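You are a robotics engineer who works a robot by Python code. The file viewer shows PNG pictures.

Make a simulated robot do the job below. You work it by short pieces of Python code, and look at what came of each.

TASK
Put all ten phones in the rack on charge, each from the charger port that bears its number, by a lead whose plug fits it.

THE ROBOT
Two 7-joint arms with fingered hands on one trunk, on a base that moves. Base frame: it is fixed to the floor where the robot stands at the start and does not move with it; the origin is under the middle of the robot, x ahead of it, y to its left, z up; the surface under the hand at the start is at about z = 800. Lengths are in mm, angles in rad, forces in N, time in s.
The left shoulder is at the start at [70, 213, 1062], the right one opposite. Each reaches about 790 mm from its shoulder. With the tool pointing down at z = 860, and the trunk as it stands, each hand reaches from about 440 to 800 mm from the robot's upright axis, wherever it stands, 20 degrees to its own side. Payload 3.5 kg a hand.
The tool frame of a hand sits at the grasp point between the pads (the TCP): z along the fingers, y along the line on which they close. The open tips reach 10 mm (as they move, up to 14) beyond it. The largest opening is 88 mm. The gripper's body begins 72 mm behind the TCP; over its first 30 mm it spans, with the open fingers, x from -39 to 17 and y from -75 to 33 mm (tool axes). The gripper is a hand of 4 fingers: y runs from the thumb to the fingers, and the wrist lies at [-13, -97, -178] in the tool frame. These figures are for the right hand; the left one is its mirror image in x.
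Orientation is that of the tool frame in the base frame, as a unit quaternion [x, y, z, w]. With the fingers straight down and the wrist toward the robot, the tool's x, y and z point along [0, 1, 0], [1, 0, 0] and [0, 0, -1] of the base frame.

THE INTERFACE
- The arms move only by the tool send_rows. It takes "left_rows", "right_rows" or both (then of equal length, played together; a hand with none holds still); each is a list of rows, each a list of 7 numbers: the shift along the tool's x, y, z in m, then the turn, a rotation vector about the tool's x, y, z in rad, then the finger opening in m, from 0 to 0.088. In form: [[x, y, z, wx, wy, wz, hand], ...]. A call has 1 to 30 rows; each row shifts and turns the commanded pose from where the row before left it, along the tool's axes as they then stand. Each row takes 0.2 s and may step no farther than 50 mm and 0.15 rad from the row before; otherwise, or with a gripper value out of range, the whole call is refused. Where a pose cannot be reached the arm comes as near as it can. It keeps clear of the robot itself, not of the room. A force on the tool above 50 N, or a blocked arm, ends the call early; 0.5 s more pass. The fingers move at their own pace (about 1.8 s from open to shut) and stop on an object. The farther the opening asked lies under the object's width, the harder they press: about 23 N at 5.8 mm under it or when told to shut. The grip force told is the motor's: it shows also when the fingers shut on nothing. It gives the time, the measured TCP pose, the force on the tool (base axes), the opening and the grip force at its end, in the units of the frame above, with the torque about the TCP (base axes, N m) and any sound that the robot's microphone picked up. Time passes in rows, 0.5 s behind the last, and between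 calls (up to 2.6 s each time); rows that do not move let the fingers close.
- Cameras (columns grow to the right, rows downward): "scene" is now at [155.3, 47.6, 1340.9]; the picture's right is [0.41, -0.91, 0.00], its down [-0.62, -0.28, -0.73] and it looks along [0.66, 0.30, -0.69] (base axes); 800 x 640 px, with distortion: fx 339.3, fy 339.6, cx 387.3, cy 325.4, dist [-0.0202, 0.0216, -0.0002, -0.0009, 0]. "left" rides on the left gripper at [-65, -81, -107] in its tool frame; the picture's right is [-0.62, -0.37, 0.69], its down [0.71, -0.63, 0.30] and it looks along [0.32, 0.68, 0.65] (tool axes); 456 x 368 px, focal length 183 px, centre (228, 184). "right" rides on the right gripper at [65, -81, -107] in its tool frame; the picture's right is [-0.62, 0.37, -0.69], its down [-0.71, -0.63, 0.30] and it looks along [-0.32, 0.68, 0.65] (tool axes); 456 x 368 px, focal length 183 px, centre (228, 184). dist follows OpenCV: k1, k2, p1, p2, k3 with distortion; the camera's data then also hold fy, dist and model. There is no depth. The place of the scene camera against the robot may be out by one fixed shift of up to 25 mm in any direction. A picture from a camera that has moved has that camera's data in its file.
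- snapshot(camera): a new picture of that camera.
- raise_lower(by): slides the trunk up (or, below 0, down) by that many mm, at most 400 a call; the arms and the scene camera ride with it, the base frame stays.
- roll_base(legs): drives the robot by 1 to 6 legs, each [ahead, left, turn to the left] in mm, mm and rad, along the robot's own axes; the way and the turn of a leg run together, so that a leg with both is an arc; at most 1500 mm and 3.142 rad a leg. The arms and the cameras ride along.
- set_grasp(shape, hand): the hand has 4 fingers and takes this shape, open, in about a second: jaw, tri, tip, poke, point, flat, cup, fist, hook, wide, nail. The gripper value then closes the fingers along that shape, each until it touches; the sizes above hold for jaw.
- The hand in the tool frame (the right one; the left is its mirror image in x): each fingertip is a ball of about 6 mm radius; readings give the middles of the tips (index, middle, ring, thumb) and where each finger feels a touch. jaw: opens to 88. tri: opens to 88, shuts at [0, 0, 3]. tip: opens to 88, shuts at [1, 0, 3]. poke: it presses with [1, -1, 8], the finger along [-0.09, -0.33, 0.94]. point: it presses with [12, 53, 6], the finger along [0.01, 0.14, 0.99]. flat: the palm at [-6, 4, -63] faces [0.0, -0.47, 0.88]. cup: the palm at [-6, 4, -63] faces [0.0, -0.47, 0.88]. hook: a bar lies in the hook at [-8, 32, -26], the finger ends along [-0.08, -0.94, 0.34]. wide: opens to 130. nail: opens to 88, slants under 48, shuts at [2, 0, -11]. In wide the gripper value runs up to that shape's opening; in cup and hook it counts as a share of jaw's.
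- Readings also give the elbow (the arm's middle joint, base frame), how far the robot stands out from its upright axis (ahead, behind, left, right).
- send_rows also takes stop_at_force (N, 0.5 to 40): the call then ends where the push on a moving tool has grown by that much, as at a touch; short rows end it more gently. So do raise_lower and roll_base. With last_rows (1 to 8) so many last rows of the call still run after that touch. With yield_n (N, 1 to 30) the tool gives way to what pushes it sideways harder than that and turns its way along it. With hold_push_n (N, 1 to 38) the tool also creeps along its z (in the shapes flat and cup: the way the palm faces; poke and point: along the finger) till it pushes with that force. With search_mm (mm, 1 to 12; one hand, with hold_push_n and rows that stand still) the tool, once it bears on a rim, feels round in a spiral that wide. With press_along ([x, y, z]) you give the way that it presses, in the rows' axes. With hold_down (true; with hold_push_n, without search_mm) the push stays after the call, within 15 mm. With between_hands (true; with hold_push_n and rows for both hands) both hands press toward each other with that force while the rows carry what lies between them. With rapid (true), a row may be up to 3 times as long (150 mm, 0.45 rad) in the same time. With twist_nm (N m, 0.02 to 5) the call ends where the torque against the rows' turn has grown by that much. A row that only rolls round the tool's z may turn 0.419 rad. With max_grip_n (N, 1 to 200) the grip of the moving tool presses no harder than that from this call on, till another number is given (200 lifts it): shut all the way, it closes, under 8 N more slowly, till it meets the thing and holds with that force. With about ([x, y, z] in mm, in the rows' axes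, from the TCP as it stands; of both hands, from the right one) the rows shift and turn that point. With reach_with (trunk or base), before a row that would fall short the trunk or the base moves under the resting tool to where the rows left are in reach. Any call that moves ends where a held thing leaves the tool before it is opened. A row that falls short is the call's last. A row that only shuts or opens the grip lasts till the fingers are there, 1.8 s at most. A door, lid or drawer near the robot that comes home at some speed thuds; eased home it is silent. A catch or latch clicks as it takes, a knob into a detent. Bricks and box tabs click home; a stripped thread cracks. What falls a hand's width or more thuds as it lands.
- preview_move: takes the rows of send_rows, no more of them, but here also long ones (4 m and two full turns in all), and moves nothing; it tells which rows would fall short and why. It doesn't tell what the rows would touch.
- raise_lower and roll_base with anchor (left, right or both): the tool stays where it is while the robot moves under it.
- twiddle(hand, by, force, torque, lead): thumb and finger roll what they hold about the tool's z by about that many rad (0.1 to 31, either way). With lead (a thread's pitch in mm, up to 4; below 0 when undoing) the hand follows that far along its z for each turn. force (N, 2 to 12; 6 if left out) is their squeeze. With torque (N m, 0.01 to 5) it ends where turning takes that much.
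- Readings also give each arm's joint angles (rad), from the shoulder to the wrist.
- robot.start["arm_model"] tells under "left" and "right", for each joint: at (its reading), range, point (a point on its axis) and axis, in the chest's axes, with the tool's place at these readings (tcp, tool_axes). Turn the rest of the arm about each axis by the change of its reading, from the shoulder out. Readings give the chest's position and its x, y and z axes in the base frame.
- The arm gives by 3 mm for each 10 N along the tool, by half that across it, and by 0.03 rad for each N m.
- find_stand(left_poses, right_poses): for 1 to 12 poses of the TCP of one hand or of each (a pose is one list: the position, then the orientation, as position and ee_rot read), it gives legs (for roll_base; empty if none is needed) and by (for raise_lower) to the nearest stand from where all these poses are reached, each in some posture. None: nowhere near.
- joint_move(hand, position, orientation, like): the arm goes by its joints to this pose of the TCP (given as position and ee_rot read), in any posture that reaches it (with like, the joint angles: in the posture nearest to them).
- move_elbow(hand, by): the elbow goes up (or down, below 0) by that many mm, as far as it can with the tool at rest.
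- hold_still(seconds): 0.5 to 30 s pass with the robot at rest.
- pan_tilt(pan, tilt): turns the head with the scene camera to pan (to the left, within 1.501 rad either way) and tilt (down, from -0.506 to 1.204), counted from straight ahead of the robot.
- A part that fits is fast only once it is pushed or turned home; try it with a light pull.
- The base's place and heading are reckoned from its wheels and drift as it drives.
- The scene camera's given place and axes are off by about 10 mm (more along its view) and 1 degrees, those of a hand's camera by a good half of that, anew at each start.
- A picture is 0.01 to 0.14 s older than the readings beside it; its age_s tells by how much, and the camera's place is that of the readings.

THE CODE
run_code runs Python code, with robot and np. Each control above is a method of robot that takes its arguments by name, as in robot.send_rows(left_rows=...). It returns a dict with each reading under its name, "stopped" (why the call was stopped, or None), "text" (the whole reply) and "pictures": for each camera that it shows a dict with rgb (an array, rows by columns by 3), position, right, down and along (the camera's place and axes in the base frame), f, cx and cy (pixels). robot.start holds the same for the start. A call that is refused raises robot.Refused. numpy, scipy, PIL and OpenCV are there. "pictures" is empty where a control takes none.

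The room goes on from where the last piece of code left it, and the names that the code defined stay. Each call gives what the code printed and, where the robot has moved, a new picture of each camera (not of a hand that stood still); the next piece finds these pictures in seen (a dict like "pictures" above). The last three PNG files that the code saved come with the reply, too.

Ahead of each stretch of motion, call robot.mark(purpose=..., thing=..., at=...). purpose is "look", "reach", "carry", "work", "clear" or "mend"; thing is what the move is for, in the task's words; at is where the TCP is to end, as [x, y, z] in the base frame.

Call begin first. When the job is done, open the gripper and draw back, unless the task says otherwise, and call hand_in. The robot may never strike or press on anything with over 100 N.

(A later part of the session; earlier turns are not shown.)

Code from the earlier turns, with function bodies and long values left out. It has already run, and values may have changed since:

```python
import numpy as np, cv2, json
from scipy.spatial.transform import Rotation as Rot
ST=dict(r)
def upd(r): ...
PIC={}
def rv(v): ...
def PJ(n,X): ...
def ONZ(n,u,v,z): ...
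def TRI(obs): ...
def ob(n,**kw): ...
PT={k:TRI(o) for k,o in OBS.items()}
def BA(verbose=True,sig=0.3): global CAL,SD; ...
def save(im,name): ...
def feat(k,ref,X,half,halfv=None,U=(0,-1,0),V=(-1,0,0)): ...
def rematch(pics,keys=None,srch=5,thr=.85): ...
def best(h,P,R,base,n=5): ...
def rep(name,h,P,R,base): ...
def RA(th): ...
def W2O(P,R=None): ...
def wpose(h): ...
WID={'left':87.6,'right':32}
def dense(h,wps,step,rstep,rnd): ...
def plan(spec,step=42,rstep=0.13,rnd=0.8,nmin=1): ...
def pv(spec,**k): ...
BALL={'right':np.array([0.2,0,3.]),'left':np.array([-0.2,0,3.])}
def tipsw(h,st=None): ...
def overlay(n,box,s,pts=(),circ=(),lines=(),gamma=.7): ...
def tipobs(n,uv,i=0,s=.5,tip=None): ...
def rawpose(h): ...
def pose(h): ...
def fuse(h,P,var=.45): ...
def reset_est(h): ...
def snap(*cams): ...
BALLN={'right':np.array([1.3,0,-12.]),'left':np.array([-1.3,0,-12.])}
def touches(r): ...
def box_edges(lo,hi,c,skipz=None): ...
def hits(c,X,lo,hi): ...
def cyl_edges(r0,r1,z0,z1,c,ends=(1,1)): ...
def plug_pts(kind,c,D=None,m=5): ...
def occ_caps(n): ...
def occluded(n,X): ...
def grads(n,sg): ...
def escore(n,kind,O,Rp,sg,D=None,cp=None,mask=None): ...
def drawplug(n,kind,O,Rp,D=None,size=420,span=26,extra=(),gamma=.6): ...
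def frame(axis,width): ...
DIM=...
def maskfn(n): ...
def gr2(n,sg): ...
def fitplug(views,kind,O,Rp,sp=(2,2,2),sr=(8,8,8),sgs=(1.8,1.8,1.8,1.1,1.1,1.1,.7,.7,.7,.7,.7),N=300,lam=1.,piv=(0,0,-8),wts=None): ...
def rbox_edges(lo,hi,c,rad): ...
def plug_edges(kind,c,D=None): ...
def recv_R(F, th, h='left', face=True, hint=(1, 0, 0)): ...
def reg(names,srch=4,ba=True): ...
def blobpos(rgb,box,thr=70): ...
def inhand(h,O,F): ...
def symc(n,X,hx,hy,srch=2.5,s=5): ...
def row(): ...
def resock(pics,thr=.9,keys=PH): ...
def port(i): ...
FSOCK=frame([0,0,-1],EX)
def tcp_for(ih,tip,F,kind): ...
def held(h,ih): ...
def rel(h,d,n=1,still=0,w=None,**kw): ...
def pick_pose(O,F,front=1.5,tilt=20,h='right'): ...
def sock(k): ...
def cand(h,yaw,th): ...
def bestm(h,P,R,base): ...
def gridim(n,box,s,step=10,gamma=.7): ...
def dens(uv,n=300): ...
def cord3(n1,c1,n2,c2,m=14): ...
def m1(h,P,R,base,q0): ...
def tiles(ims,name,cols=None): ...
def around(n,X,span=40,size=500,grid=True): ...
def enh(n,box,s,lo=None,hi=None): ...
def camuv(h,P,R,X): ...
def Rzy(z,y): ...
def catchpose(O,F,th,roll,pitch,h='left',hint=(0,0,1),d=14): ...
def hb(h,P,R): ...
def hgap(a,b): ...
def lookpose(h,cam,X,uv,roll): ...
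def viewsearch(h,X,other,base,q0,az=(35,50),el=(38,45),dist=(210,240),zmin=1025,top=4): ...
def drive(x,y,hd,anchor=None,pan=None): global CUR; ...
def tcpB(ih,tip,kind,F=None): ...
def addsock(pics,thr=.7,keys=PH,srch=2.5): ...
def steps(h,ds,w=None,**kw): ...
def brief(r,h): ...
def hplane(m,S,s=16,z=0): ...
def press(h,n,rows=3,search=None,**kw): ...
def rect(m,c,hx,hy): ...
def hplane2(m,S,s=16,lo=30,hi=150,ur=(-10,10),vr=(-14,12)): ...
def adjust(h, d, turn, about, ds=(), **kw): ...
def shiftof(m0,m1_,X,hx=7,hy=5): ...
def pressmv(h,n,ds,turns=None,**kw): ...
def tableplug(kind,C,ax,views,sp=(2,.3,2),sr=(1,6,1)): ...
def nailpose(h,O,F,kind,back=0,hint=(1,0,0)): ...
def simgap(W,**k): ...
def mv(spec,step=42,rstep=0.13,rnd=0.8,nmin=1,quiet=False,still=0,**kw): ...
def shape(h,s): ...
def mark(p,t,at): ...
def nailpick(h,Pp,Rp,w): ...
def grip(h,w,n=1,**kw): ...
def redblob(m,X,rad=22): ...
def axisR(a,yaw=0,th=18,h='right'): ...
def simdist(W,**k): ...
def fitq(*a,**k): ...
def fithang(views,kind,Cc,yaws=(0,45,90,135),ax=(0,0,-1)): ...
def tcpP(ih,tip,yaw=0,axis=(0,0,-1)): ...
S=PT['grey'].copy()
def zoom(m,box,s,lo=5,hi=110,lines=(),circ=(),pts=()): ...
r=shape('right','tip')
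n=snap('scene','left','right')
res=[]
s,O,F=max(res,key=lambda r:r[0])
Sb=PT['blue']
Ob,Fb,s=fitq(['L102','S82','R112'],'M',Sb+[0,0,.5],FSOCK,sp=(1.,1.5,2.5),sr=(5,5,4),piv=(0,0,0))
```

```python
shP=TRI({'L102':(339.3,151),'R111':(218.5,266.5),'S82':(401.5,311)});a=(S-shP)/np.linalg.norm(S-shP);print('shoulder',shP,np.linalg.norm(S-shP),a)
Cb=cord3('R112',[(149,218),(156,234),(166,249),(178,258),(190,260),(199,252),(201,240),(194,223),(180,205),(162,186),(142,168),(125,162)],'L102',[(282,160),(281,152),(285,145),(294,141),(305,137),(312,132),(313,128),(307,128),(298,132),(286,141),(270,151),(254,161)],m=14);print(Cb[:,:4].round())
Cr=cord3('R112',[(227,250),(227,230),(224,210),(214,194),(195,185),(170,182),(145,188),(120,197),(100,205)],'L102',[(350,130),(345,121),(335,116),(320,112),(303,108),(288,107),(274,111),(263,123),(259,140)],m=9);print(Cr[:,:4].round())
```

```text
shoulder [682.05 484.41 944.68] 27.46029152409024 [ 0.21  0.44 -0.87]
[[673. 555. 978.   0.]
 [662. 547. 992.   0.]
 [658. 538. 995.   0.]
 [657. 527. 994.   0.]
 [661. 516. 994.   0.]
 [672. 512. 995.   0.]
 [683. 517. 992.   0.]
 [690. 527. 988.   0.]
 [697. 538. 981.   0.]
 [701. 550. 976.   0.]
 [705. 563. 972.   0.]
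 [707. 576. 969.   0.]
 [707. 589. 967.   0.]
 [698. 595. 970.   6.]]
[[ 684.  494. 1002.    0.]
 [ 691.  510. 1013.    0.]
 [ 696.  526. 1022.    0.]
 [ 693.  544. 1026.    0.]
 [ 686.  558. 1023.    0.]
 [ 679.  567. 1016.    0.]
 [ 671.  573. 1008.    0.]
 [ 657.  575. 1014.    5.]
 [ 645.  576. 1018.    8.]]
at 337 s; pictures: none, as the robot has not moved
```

```python
F=frame(a,[1,0,0]);O=shP+20*a
Rk=Rzy([.2,np.sin(np.radians(13)),-.95],F[:,0]);Rk=Rzy(Rk[:,2]-F[:,0]*(Rk[:,2]@F[:,0]),F[:,0]);Pk=O-15.5*a-Rk@BALL['right'];print(Pk,Rk.T)
mark('mend','barrel plug for phone 2',Pk)
r=mv({'right':[(Pk+[0,2,62],Rk,50),(Pk+[0,1,35],Rk,28,14)]},step=22)
r=mv({'right':[(Pk+[0,0,8],Rk,24)]},step=7,stop_at_force=3)
n=snap('scene','left','right');reg(n);addsock(n[2:],keys=['green','pink','purple','teal','yellow','beige']);BA(False)
O,F=fitplug(n[1:],'P',O,F,sp=(1.5,1.5,1),sr=(6,6,.1),piv=(0,0,7));print(O-S,F[:,2]);ih=inhand('right',O-15.5*F[:,2],F)
tiles([drawplug(m,'P',O,F,size=420,span=40,extra=[(S,3)],gamma=.5) for m in n],'a.png')
```

```text
[682.37 485.52 943.56] [[ 0.05  0.97  0.24]
 [ 0.98 -0.09  0.19]
 [ 0.2   0.23 -0.95]]
right [682.1 486.8 978.4] F [-0.5, 0.8, 0.1] w 29.4 g 4.4 t 338.6  []
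   err [-0.7  0.6 -0.4] [-0.   0.6  0.4] q [1.9, -0.0, 1.0, 1.4, 0.9, 0.4, 0.1]
right [682.4 485.7 951.5] F [0.3, -0.3, 0.2] w 23.3 g 0.1 t 340.1  []
   err [ 0.2  0.6 -0.2] [-0.  -0.1  0. ] q [1.8, -0.0, 0.9, 1.4, 0.8, 0.5, 0.2]
snap ['S83', 'L103', 'R113']
{'S83': (26, array([-0.2,  0.1, -0. , -0.3, -1.3,  0.4])), 'L103': (5, array([ 0.2, -0.3,  0.6,  0.9, -0. , -0.1])), 'R113': (0, array([0., 0., 0., 0., 0., 0.]))}
R113 [('pink', [-0.9, 0.8])]
fit P score 60.6 shift [-0.59  0.65  0.03] turn [-2.87  0.74  0.  ]
[-2.21 -3.48  6.22] [ 0.22  0.39 -0.89]
in hand right [-1.49 -2.68 10.53] axis [0.18 0.01 0.98] width [-0.    1.   -0.01]
at 340 s; pictures: scene, right, a.png
```

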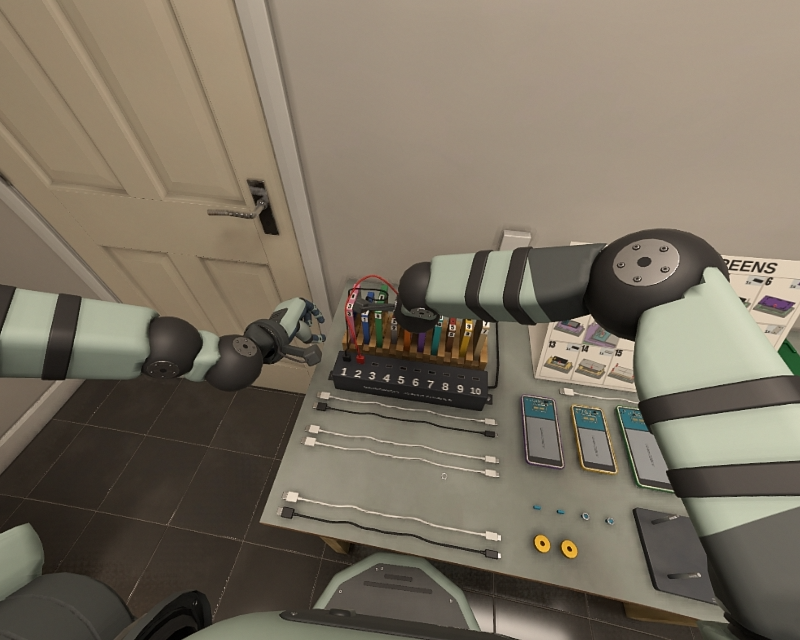

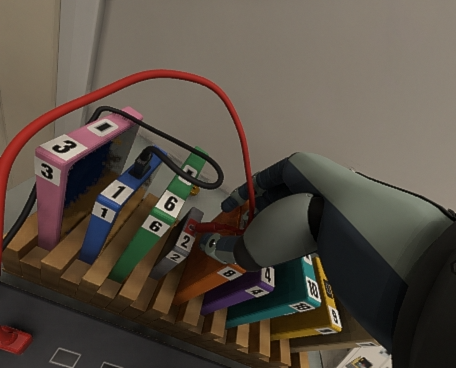

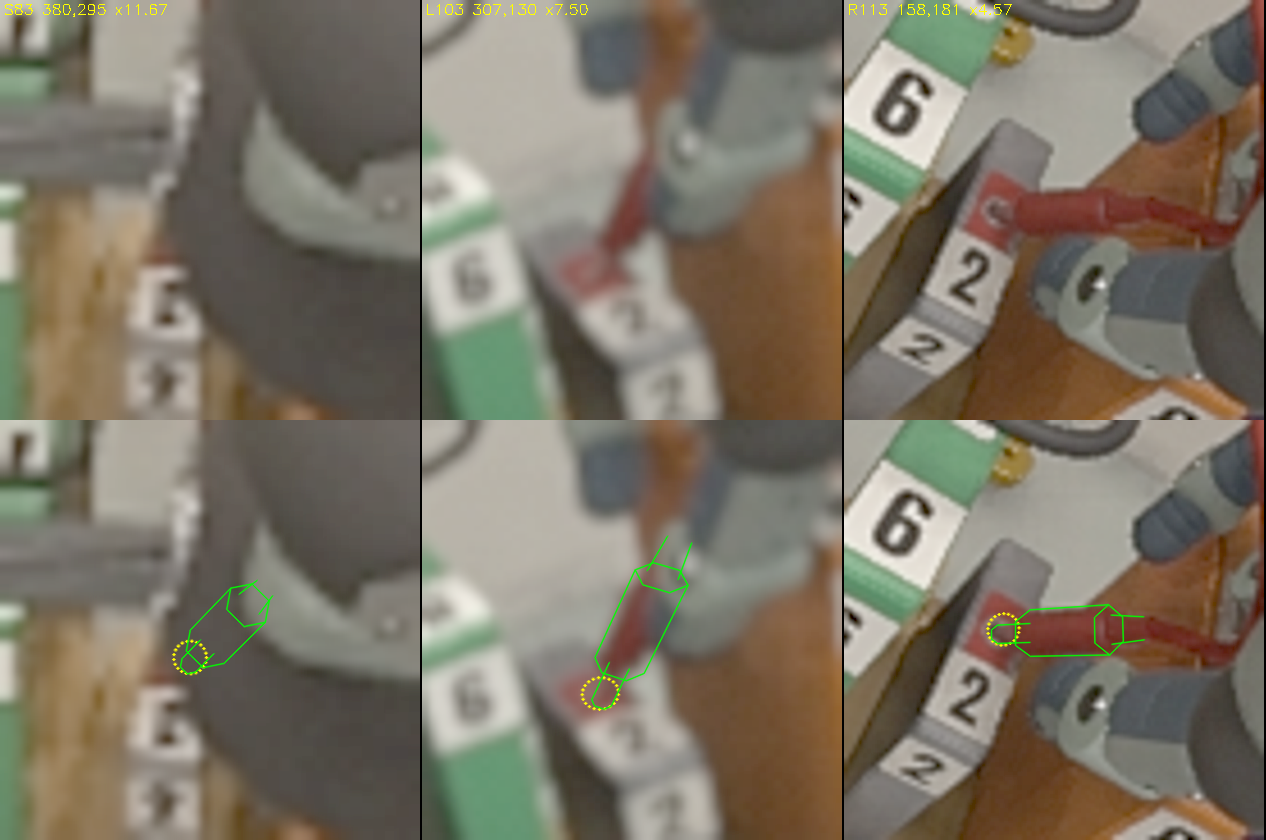

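```python
P,R=wpose('right');d=R@(ih[0]-BALL['right'])
r=steps('right',[d*.4,d*.35,d*.25,[0,0,0]],w=18)
n=snap('left','right');reg(n)
O,F=fitplug(n,'P',O,F,sp=(1,1,.7),sr=(4,4,.1),piv=(0,0,7));ih=inhand('right',O-15.5*F[:,2],F)
tiles([drawplug(m,'P',O,F,size=400,span=32,extra=[(S,3)],gamma=.5) for m in n],'a.png')
```

```text
right [681.5 485.2 945. ] F [-0.2, 0.0, 0.2] w 17.9 g 0.1 t 341.3  ['right_touch: [-, -, -, [0.1, -4.8, 0.4]]']
   moved [-1.2  -0.55 -6.64]
snap ['L104', 'R114']
{'L104': (5, array([ 0.1, -0.2,  0.5,  0.8, -0.2,  0. ])), 'R114': (0, array([0., 0., 0., 0., 0., 0.]))}
fit P score 47.0 shift [ 0.11  0.84 -0.06] turn [1.69 0.8  0.  ]
in hand right [-1.1  -0.65  4.21] axis [0.21 0.02 0.98] width [-0.01  1.   -0.02]
at 342 s; pictures: scene, right, a.png
```

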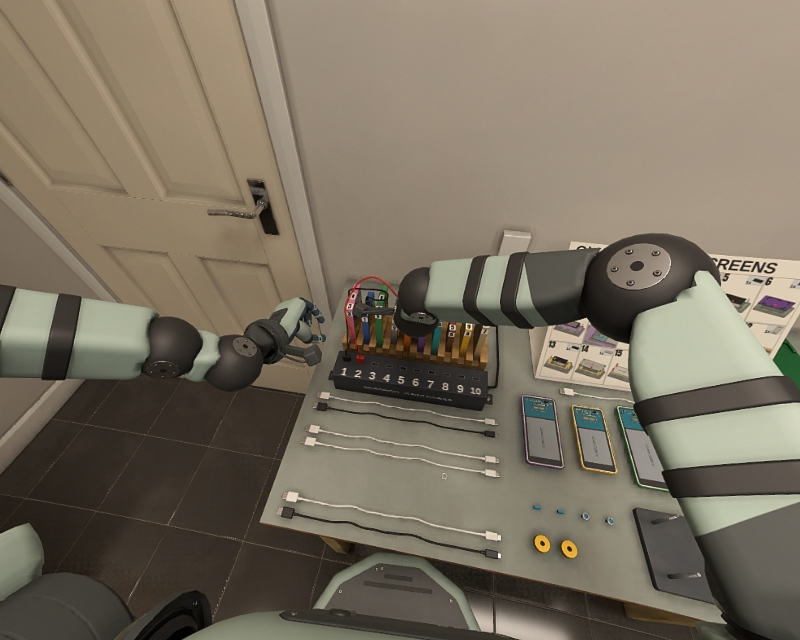

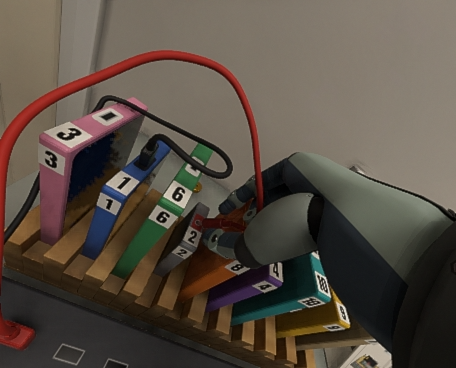

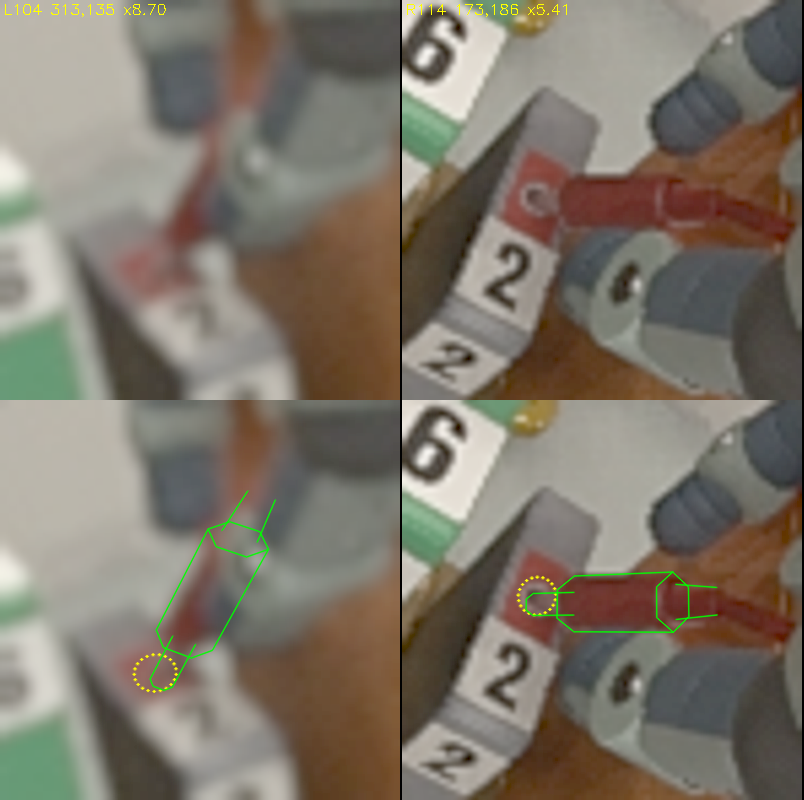

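```python
import inspect
ns=snap('scene','left','right')
print(O,F[:,2],S, wpose('right'))
tiles([around(n,S+[0,0,20],50,640,grid=False) for n in ns],'a.png')
tiles([PIC[n]['rgb'] for n in ns],'b.png') if 'rgb' in PIC[ns[0]] else print(PIC[ns[0]].keys())
```

```text
snap ['S84', 'L105', 'R115']
[685.57 492.06 926.55] [ 0.24  0.42 -0.88] [687.79 496.52 920.71] (array([681.73, 485.6 , 944.54]), array([[ 0.05,  0.98,  0.21],
       [ 0.97, -0.1 ,  0.23],
       [ 0.24,  0.19, -0.95]]))
dict_keys(['p', 'cam', 'stand', 'g', 'R', 't', 'K', 'D', 'e', 'st', 'hands'])
at 342 s; pictures: a.png
```

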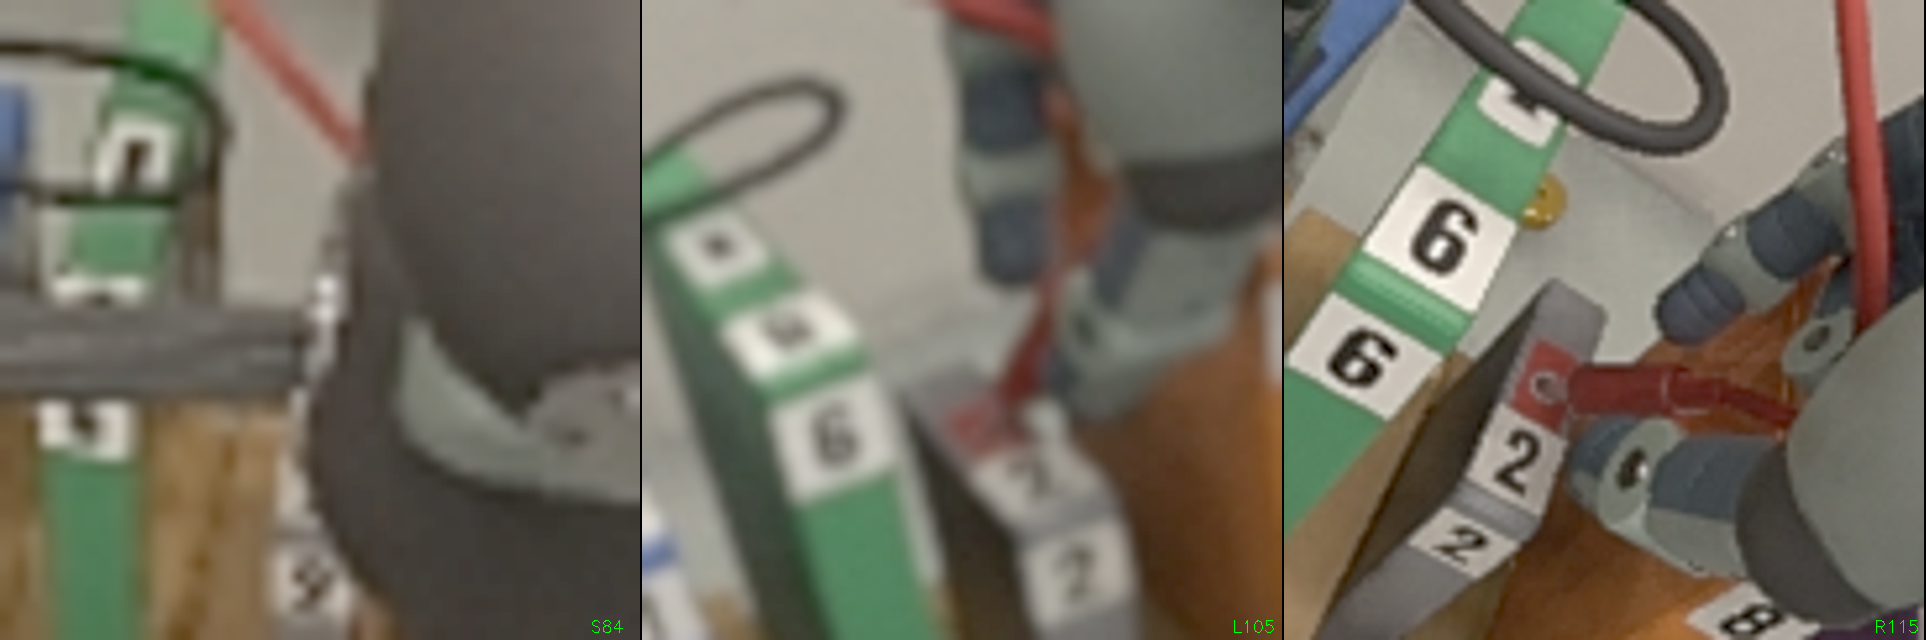

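```python
P,R=wpose('right')
print(ST['right_fingertips']); print(BALL,BALLN); print(DIM['P'])
O,F,sc=fitq(['R115','L105'],'P',O,F,sp=(1.5,1.5,1.5),sr=(5,5,1)); print(O,F[:,2],sc)
ih=inhand('right',O,F)
for d in (10,13,15.5,18): print(d,(ih[0]-d*ih[1][:,2]).round(1))
tiles([drawplug(n,'P',O,F,size=480) for n in ['R115','L105']],'a.png')
```

```text
[[1.6, 11.8, 2.0], [-7.8, -2.9, -41.4], [-20.2, -5.9, -47.7], [-0.1, -11.1, 0.5]]
{'right': array([0.2, 0. , 3. ]), 'left': array([-0.2,  0. ,  3. ])} {'right': array([  1.3,   0. , -12. ]), 'left': array([ -1.3,   0. , -12. ])}
{'L': 20, 'W': 8.6, 'T': 8.6, 'l': 9.3, 'w': 3.5, 't': 3.5}
[686.14 491.66 925.89] [ 0.25  0.41 -0.88] 45.5
in hand right [ 1.56  0.16 20.04] axis [0.2  0.04 0.98] width [-0.01  1.   -0.04]
10 [-0.4 -0.3 10.2]
13 [-1.  -0.4  7.3]
15.5 [-1.5 -0.5  4.9]
18 [-2.  -0.6  2.4]
at 342 s; pictures: a.png
```

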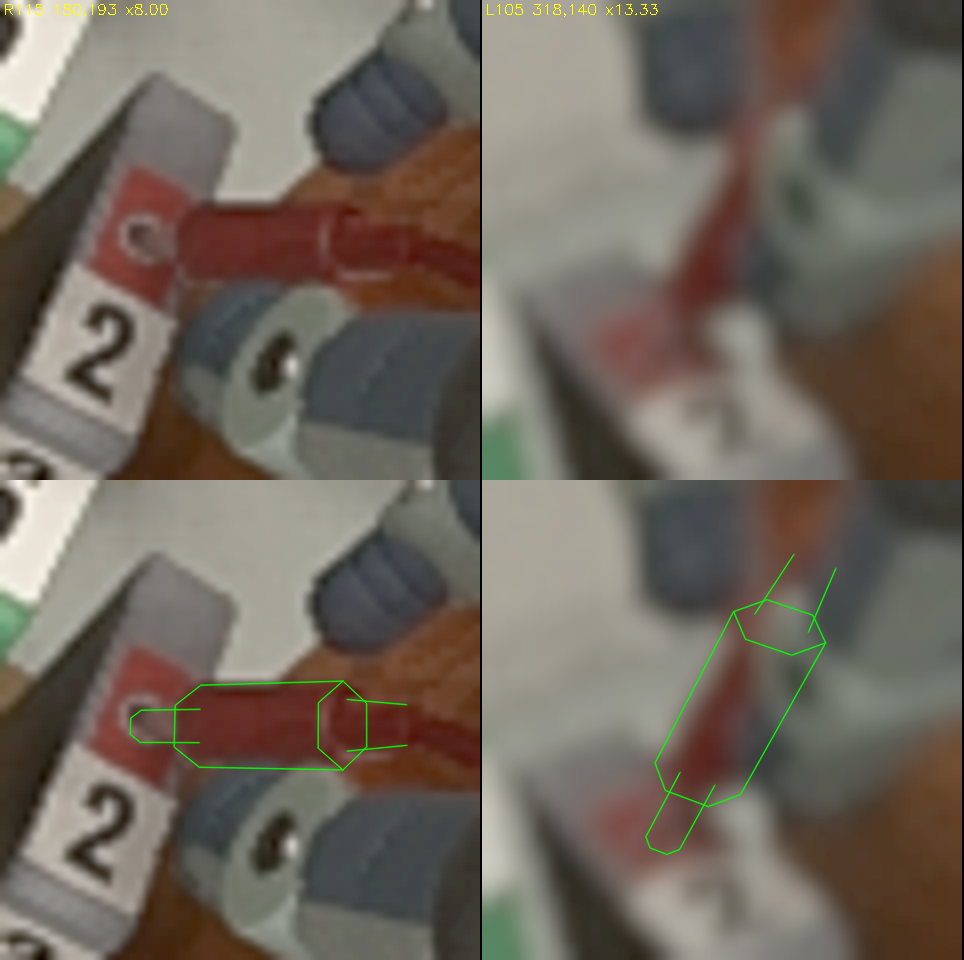

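```python
P,R=wpose('right')
d=R@np.array([-1.8,-0.3,2.3])
mark('mend','red lead barrel plug',P+d)
r=steps('right',[d],stop_at_force=3)
r=grip('right',0,1,max_grip_n=8)
ns=snap('right','left')
O,F,sc=fitq(ns,'P',O,F,sp=(1.5,1.5,1.5),sr=(5,5,1)); print(O,F[:,2],sc)
ih=inhand('right',O,F)
for d in (10,13,15.5,18): print(d,(ih[0]-d*ih[1][:,2]).round(1))
tiles([drawplug(n,'P',O,F,size=480) for n in ns],'a.png')
```

```text
right [680.4 483.9 940.1] F [0.4, -0.2, 0.0] w 17.2 g 0.0 t 342.1  []
   moved [-1.36 -1.71 -4.44]
right [680.4 483.9 940.1] F [0.4, -0.8, 0.9] w 0.5 g 3.1 t 343.9  ['right_mean force: [0.02, -0.53, 0.64]', 'right_touch: [[3.0, 2.6, 3.6], -, -, [2.1, -5.4, 2.1]]']
   tips [[2.3, 7.3, 3.9], [-8.6, -3.1, -47.9], [-21.2, -5.0, -52.2], [-0.3, -9.7, 2.1]]
snap ['R116', 'L106']
[684.75 493.36 925.12] [ 0.23  0.41 -0.88] 48.5
in hand right [ 5.08  0.37 17.63] axis [0.19 0.02 0.98] width [-0.    1.   -0.02]
10 [3.2 0.2 7.8]
13 [2.6 0.2 4.9]
15.5 [2.1 0.1 2.4]
18 [ 1.7  0.1 -0. ]
at 344 s; pictures: scene, right, a.png
```

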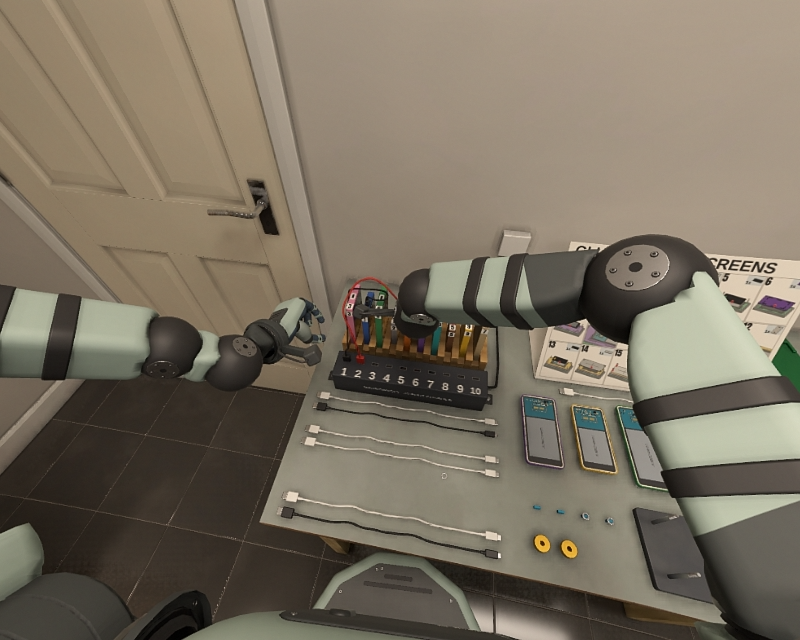

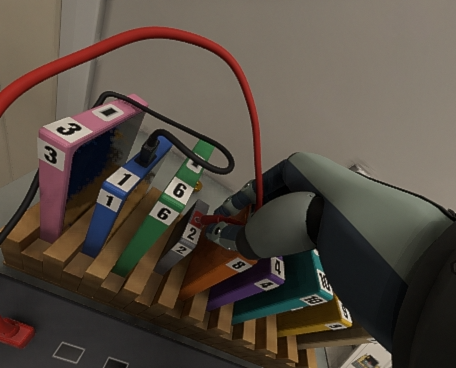

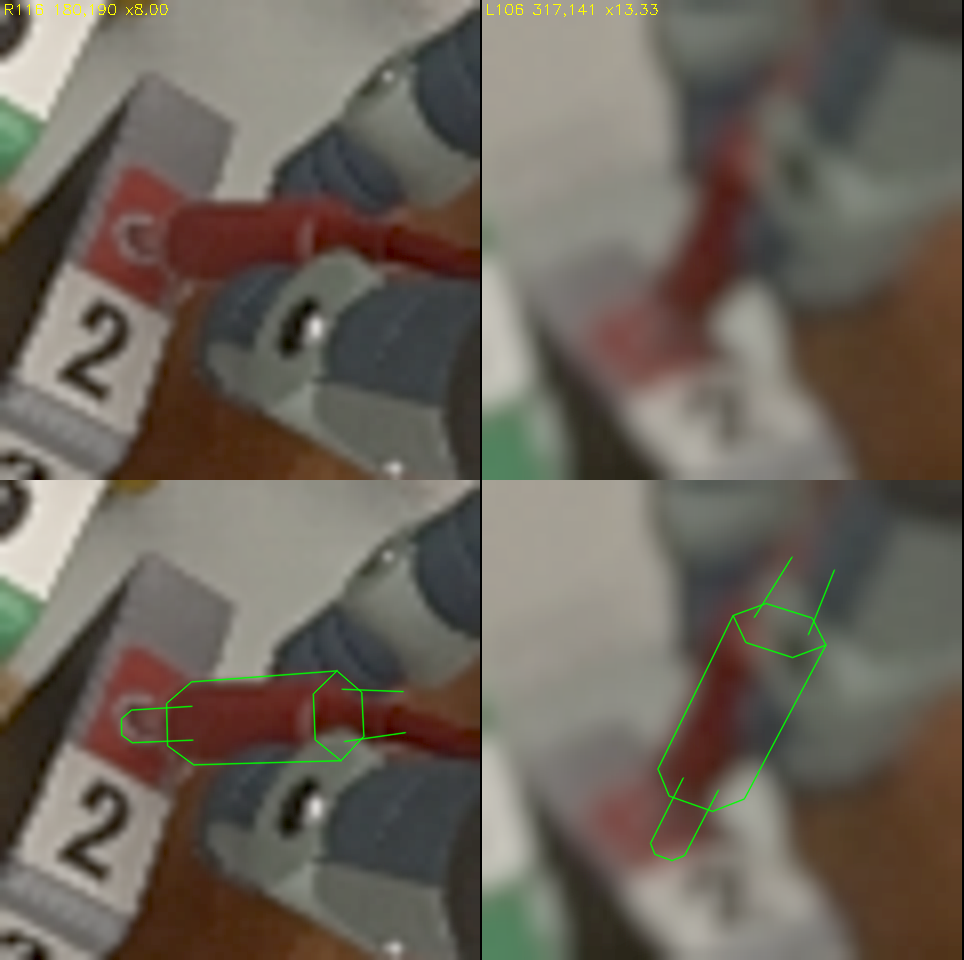

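```python
P,R=wpose('right')
r=grip('right',12,1)
d=R@np.array([1.8,0,0.3])
r=steps('right',[d])
r=grip('right',0,2,max_grip_n=8)
def touchinfo(h,rad=4.2):
    T=np.array(ST[h+'_fingertips']);tc=ST.get(h+'_touch')
    print(tc)
    return T,tc
T,tc=touchinfo('right')
```

```text
right [680.5 484.5 940.6] F [0.6, -0.2, 0.6] w 15.0 g 0.1 t 345.0  ['right_mean force: [0.41, -0.46, 0.21]']
   tips [[1.0, 11.8, 2.6], [-8.3, -3.0, -40.9], [-20.9, -6.1, -46.8], [0.6, -12.9, 1.8]]
right [680.6 487.1 940.3] F [-0.6, -0.6, -0.1] w 15.0 g 0.1 t 345.4  []
   moved [ 0.12  2.63 -0.28]
right [680.6 487.1 940.3] F [-0.4, 0.4, 0.4] w 6.3 g 8.7 t 347.1  ['right_mean force: [0.34, -0.52, 0.28]', 'right_touch: [[1.3, 2.6, 3.7], -, -, [0.0, -6.7, 1.9]]']
   tips [[2.0, 7.5, 3.0], [-7.5, -3.4, -45.6], [-21.3, -6.1, -50.9], [-0.7, -9.5, 3.0]]
[[1.3, 2.6, 3.7], None, None, [0.0, -6.7, 1.9]]
at 347 s; pictures: scene, right
```

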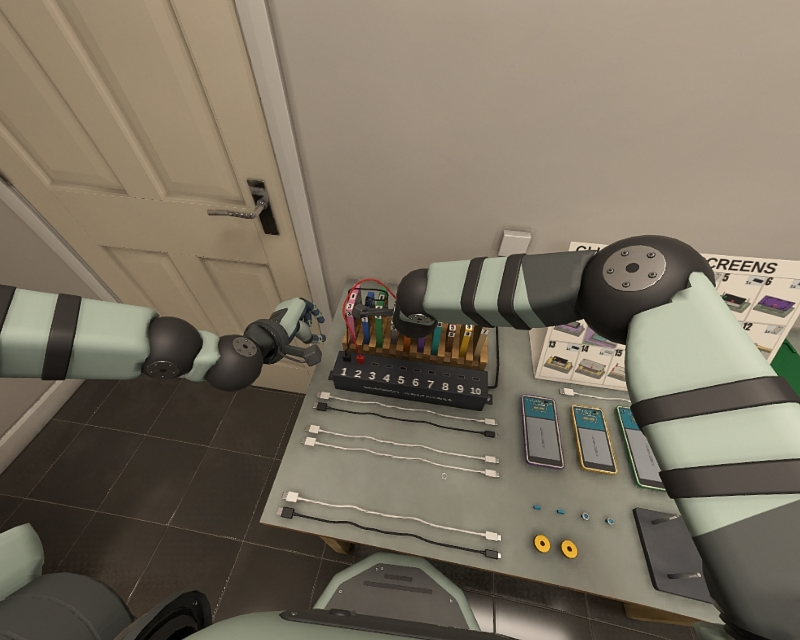

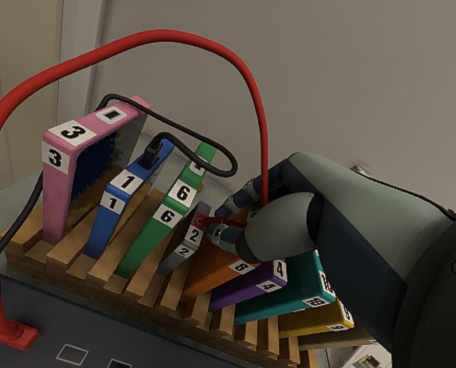

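```python
ns=snap('right','left')
P,R=wpose('right')
O,F,sc=fitq(ns,'P',O,F,sp=(1.5,1.5,1.5),sr=(5,5,1)); print(O,F[:,2],sc)
ih=inhand('right',O,F)
for d in (10,13,15.5,18): print(d,(ih[0]-d*ih[1][:,2]).round(1))
pin=P+R@np.array([0.7,-1.2,3.0]); print('pinch',pin,'S',S,(S-pin),np.linalg.norm(S-pin),(S-pin)/np.linalg.norm(S-pin), R.T@(S-pin)/np.linalg.norm(S-pin))
tiles([drawplug(n,'P',O,F,size=480,extra=[(S,2)]) for n in ns],'a.png')
```

```text
snap ['R117', 'L107']
[685.24 493.69 925.07] [ 0.26  0.39 -0.88] 40.5
in hand right [ 2.19  0.66 17.34] axis [0.18 0.04 0.98] width [-0.01  1.   -0.04]
10 [0.4 0.2 7.5]
13 [-0.1  0.1  4.6]
15.5 [-0.5  0.   2.1]
18 [-1.  -0.1 -0.4]
pinch [680.35 489.17 937.99] S [687.79 496.52 920.71] [  7.44   7.35 -17.27] 20.194619112810116 [ 0.37  0.36 -0.86] [0.16 0.16 0.97]
at 347 s; pictures: a.png
```

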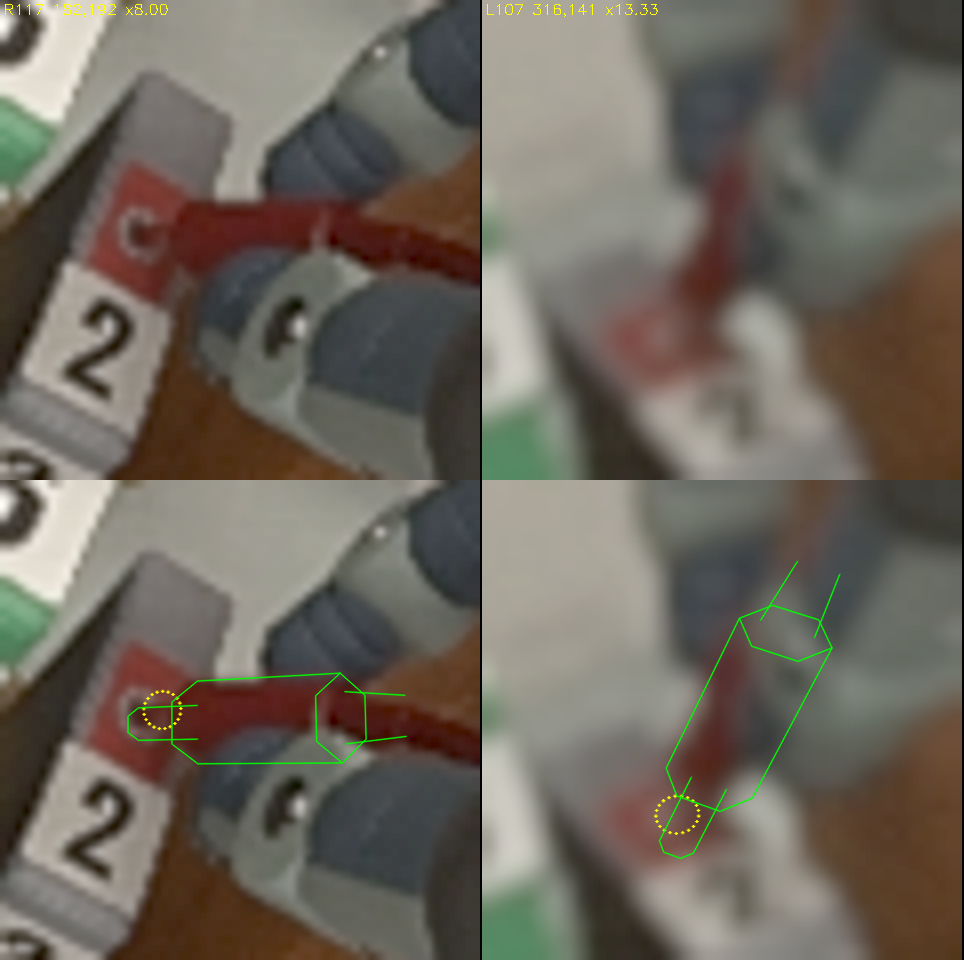

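```python
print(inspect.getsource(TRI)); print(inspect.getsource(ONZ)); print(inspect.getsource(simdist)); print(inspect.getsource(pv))
uR=(182+141/8,192+233/8);uL=(316+(660-482)/13.33,141+333/13.33)
print(ONZ('R117',uR,920.7),ONZ('L107',uL,920.7))
```

```text
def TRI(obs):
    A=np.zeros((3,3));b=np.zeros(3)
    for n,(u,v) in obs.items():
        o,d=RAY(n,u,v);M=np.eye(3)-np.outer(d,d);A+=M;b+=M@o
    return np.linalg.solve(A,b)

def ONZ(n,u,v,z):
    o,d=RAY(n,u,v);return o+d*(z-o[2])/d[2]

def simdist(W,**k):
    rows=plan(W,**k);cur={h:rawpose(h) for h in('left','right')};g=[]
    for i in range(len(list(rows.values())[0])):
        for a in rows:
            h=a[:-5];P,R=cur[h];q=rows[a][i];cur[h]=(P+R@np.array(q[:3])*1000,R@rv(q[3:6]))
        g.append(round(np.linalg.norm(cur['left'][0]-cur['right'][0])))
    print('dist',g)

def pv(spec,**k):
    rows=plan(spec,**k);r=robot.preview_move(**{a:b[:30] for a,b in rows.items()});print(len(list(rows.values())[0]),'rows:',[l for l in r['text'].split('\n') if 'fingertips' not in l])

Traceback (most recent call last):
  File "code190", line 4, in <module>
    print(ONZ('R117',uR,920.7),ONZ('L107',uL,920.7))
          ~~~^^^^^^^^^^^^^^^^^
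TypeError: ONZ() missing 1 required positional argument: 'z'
at 347 s; pictures: none, as the robot has not moved
```

```python
print(ONZ('R117',*uR,920.7),ONZ('L107',*uL,920.7),TRI({'R117':uR,'L107':uL}))
P,R=wpose('right')
Sx=ONZ('R117',*uR,920.7); print(R.T@(Sx-P), (Sx-pin)/np.linalg.norm(Sx-pin), np.linalg.norm(Sx-pin))
# registration check of both hand cameras against other sockets
for n in ['R117','L107']:
    print(n,[(k,PJ(n,PT[k]).round(1).tolist()) for k in ['pink','blue','green','grey']])
tiles([overlay('R117',(60,80,260,280),4.5,circ=[(PT[k],3) for k in ['pink','blue','green','grey']]),overlay('L107',(200,60,400,260),4.5,circ=[(PT[k],3) for k in ['pink','blue','green','grey']])],'a.png')
```

```text
[685.9  498.54 920.7 ] [689.02 497.73 920.7 ] [681.08 500.09 926.55]
[ 5.87  0.   22.73] [ 0.27  0.46 -0.85] 20.432954918075197
R117 [('pink', [114.5, 115.0]), ('blue', [150.0, 160.6]), ('green', [201.4, 164.7]), ('grey', [202.2, 220.7])]
L107 [('pink', [260.5, 166.4]), ('blue', [284.1, 167.3]), ('green', [301.1, 145.4]), ('grey', [330.6, 166.1])]
at 347 s; pictures: a.png
```

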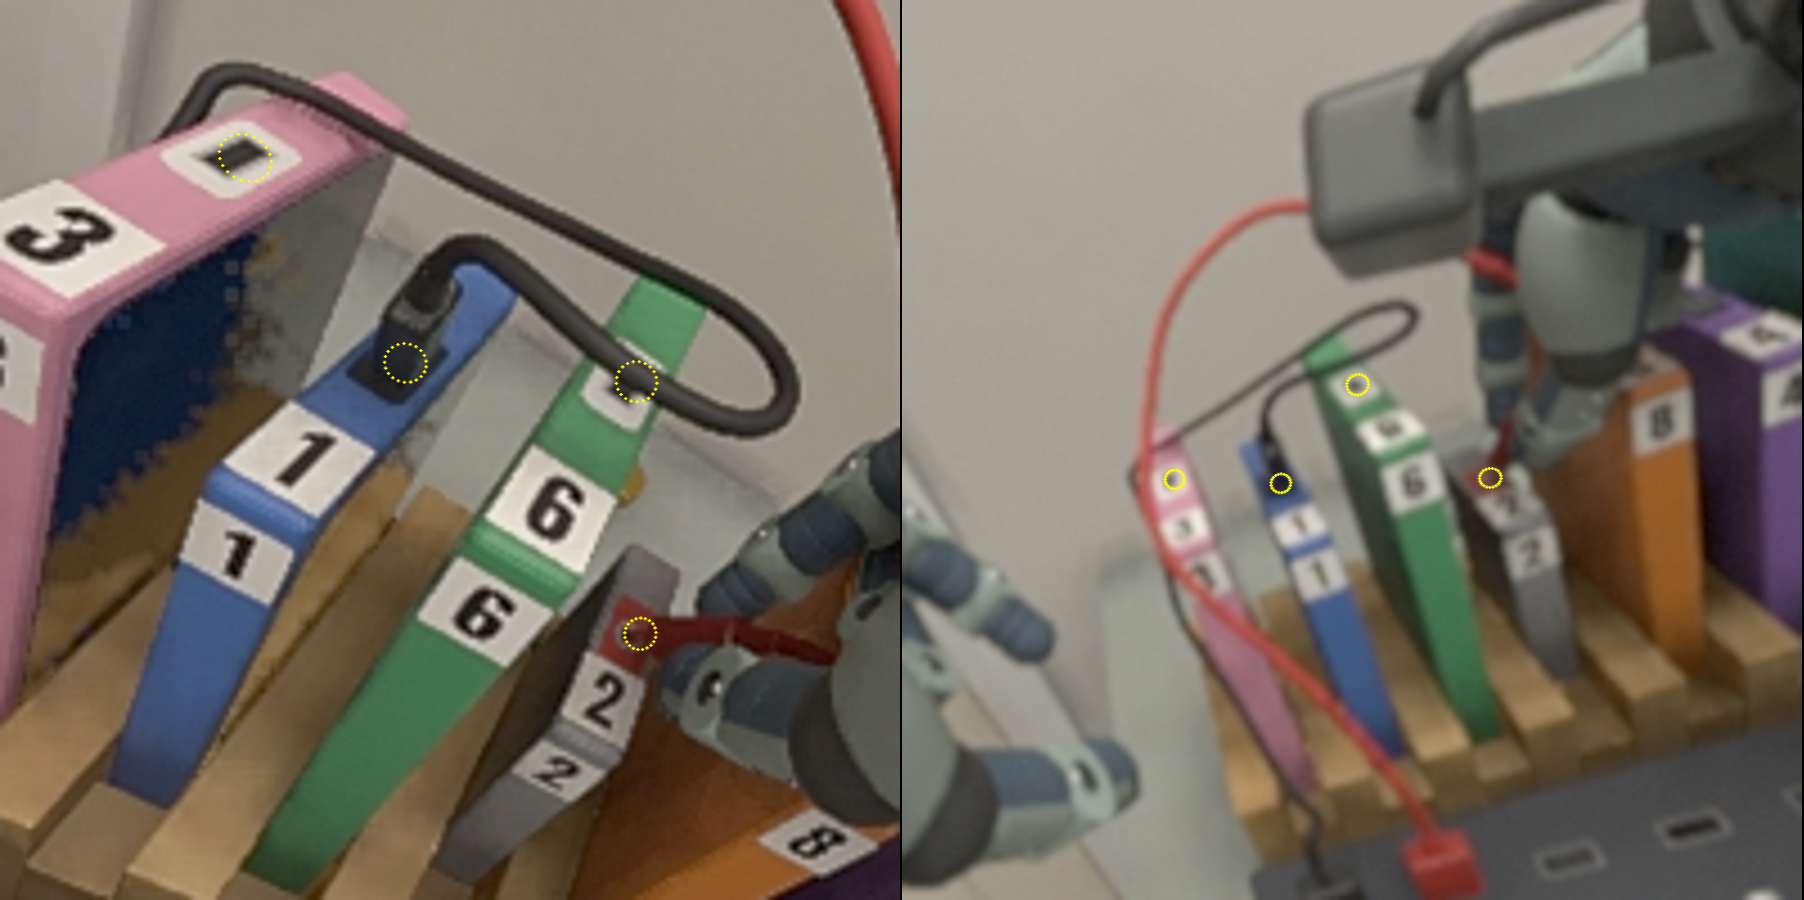

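```python
def arc(h,turn,about,n,d=(0,0,0),**kw):
    # turn (deg, world rotvec) about a world point in n rows, plus shift d
    P,R=wpose(h);rows=[];w=WID[h]/1000;Pc,Rc=P,R
    for i in range(1,n+1):
        Q=rv(np.radians(turn)*i/n);Pn=about+np.array(d,float)*i/n+Q@(P-about);Rn=Q@R
        rows.append([*map(float,Rc.T@(Pn-Pc)/1000),*map(float,Rot.from_matrix(Rc.T@Rn).as_rotvec()),w]);Pc,Rc=Pn,Rn
    r=upd(robot.send_rows(**{h+'_rows':rows},**kw));reset_est(h);brief(r,h);print('   moved',wpose(h)[0]-P,'z',wpose(h)[1][:,2]);return r
def upturn(a,b=(0,0,-1)):
    a=np.array(a,float)/np.linalg.norm(a);c=np.cross(a,b);return np.degrees(c/np.linalg.norm(c)*np.arctan2(np.linalg.norm(c),a@b))
tn=upturn((0.265,0.42,-0.868));print(tn,(rv(np.radians(tn))@R))
mark('mend','red lead barrel plug',Sx+[0,0,23])
r=arc('right',tn,Sx,6,d=(0,0,-0.5),stop_at_force=4)
ns=snap('right','left')
tiles([around(n,S+[0,0,12],35,640,grid=False) for n in ns],'a.png')
```

```text
[-25.18  15.89   0.  ] [[ 0.05  1.   -0.06]
 [ 0.98 -0.06 -0.21]
 [-0.21 -0.05 -0.98]]
right [687.8 498.1 942.9] F [1.3, -0.2, 0.4] w 6.0 g 7.5 t 350.9  ['right_touch: [[1.1, 4.1, 4.3], -, -, [0.2, -5.1, 1.1]]']
   moved [ 6.97 10.36  2.  ] z [-0.06 -0.2  -0.98]
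snap ['R118', 'L108']
at 351 s; pictures: scene, right, a.png
```

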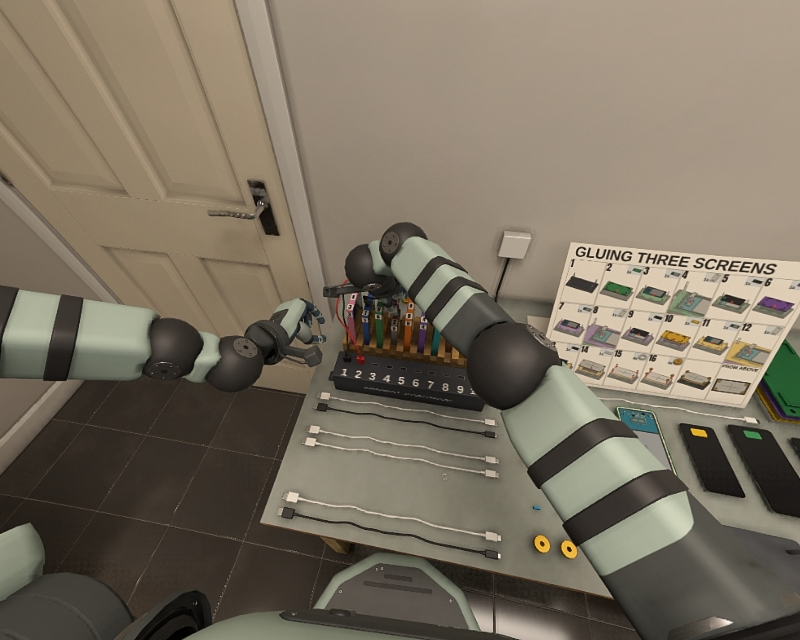

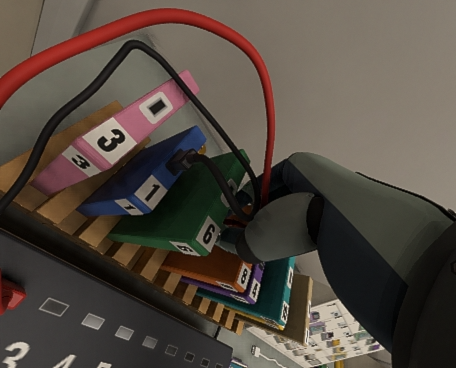

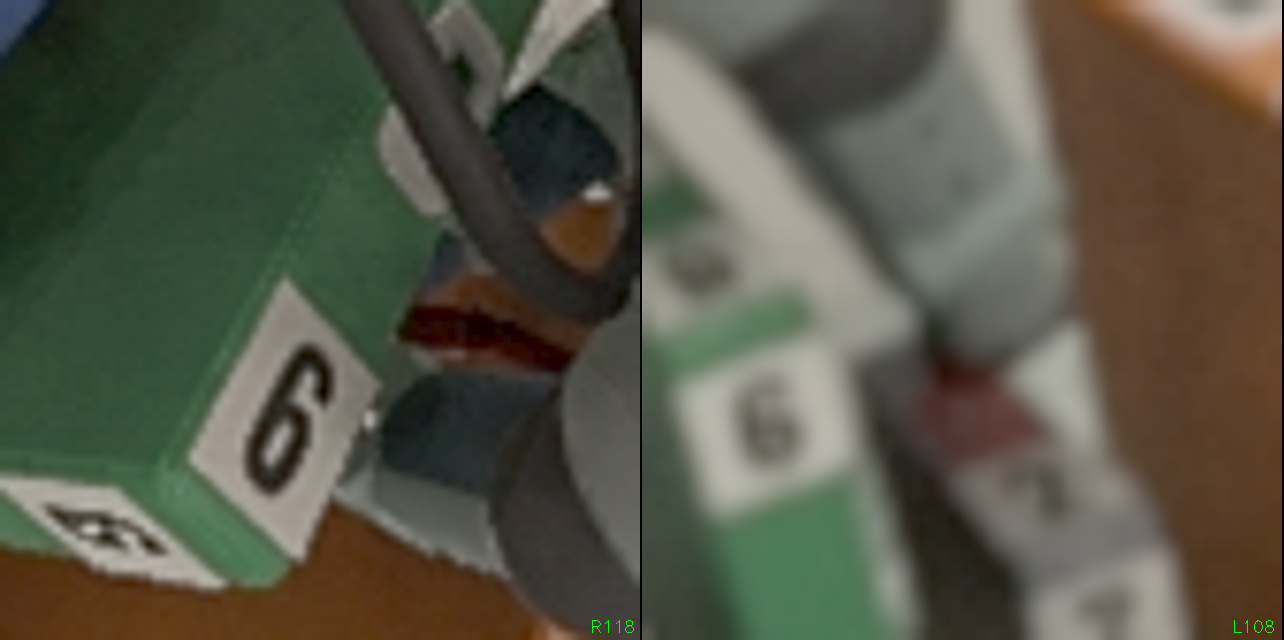

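```python
mark('work','red lead barrel plug into phone 2',S+[0,0,17])
r=press('right',5,rows=5,max_grip_n=12)
print(ST['right_fingertips'], ST.get('right_torque'), [l for l in r['text'].split('\n') if 'torque' in l])
ns=snap('scene','left')
tiles([around(n,S+[0,0,12],35,640,grid=False) for n in ns],'a.png')
```

```text
right [686.2 500.1 939.3] F [0.9, 3.6, 4.4] w 4.2 g 11.9 t 352.2  ['right_mean force: [0.7, 1.76, 1.82]', 'right_touch: [[4.3, 2.1, 1.3], -, -, [-4.2, -1.8, -1.8]]']
   moved [-1.16  1.62 -4.02]
[[7.9, 2.3, 2.1], [-7.0, -1.8, -51.0], [-20.9, -3.4, -54.8], [-6.9, -4.2, 0.2]] None ['left_wrist_torque: [0.02, 0.0, -0.01]', 'right_wrist_torque: [0.06, -0.04, -0.03]']
snap ['S85', 'L109']
at 352 s; pictures: scene, right, a.png
```

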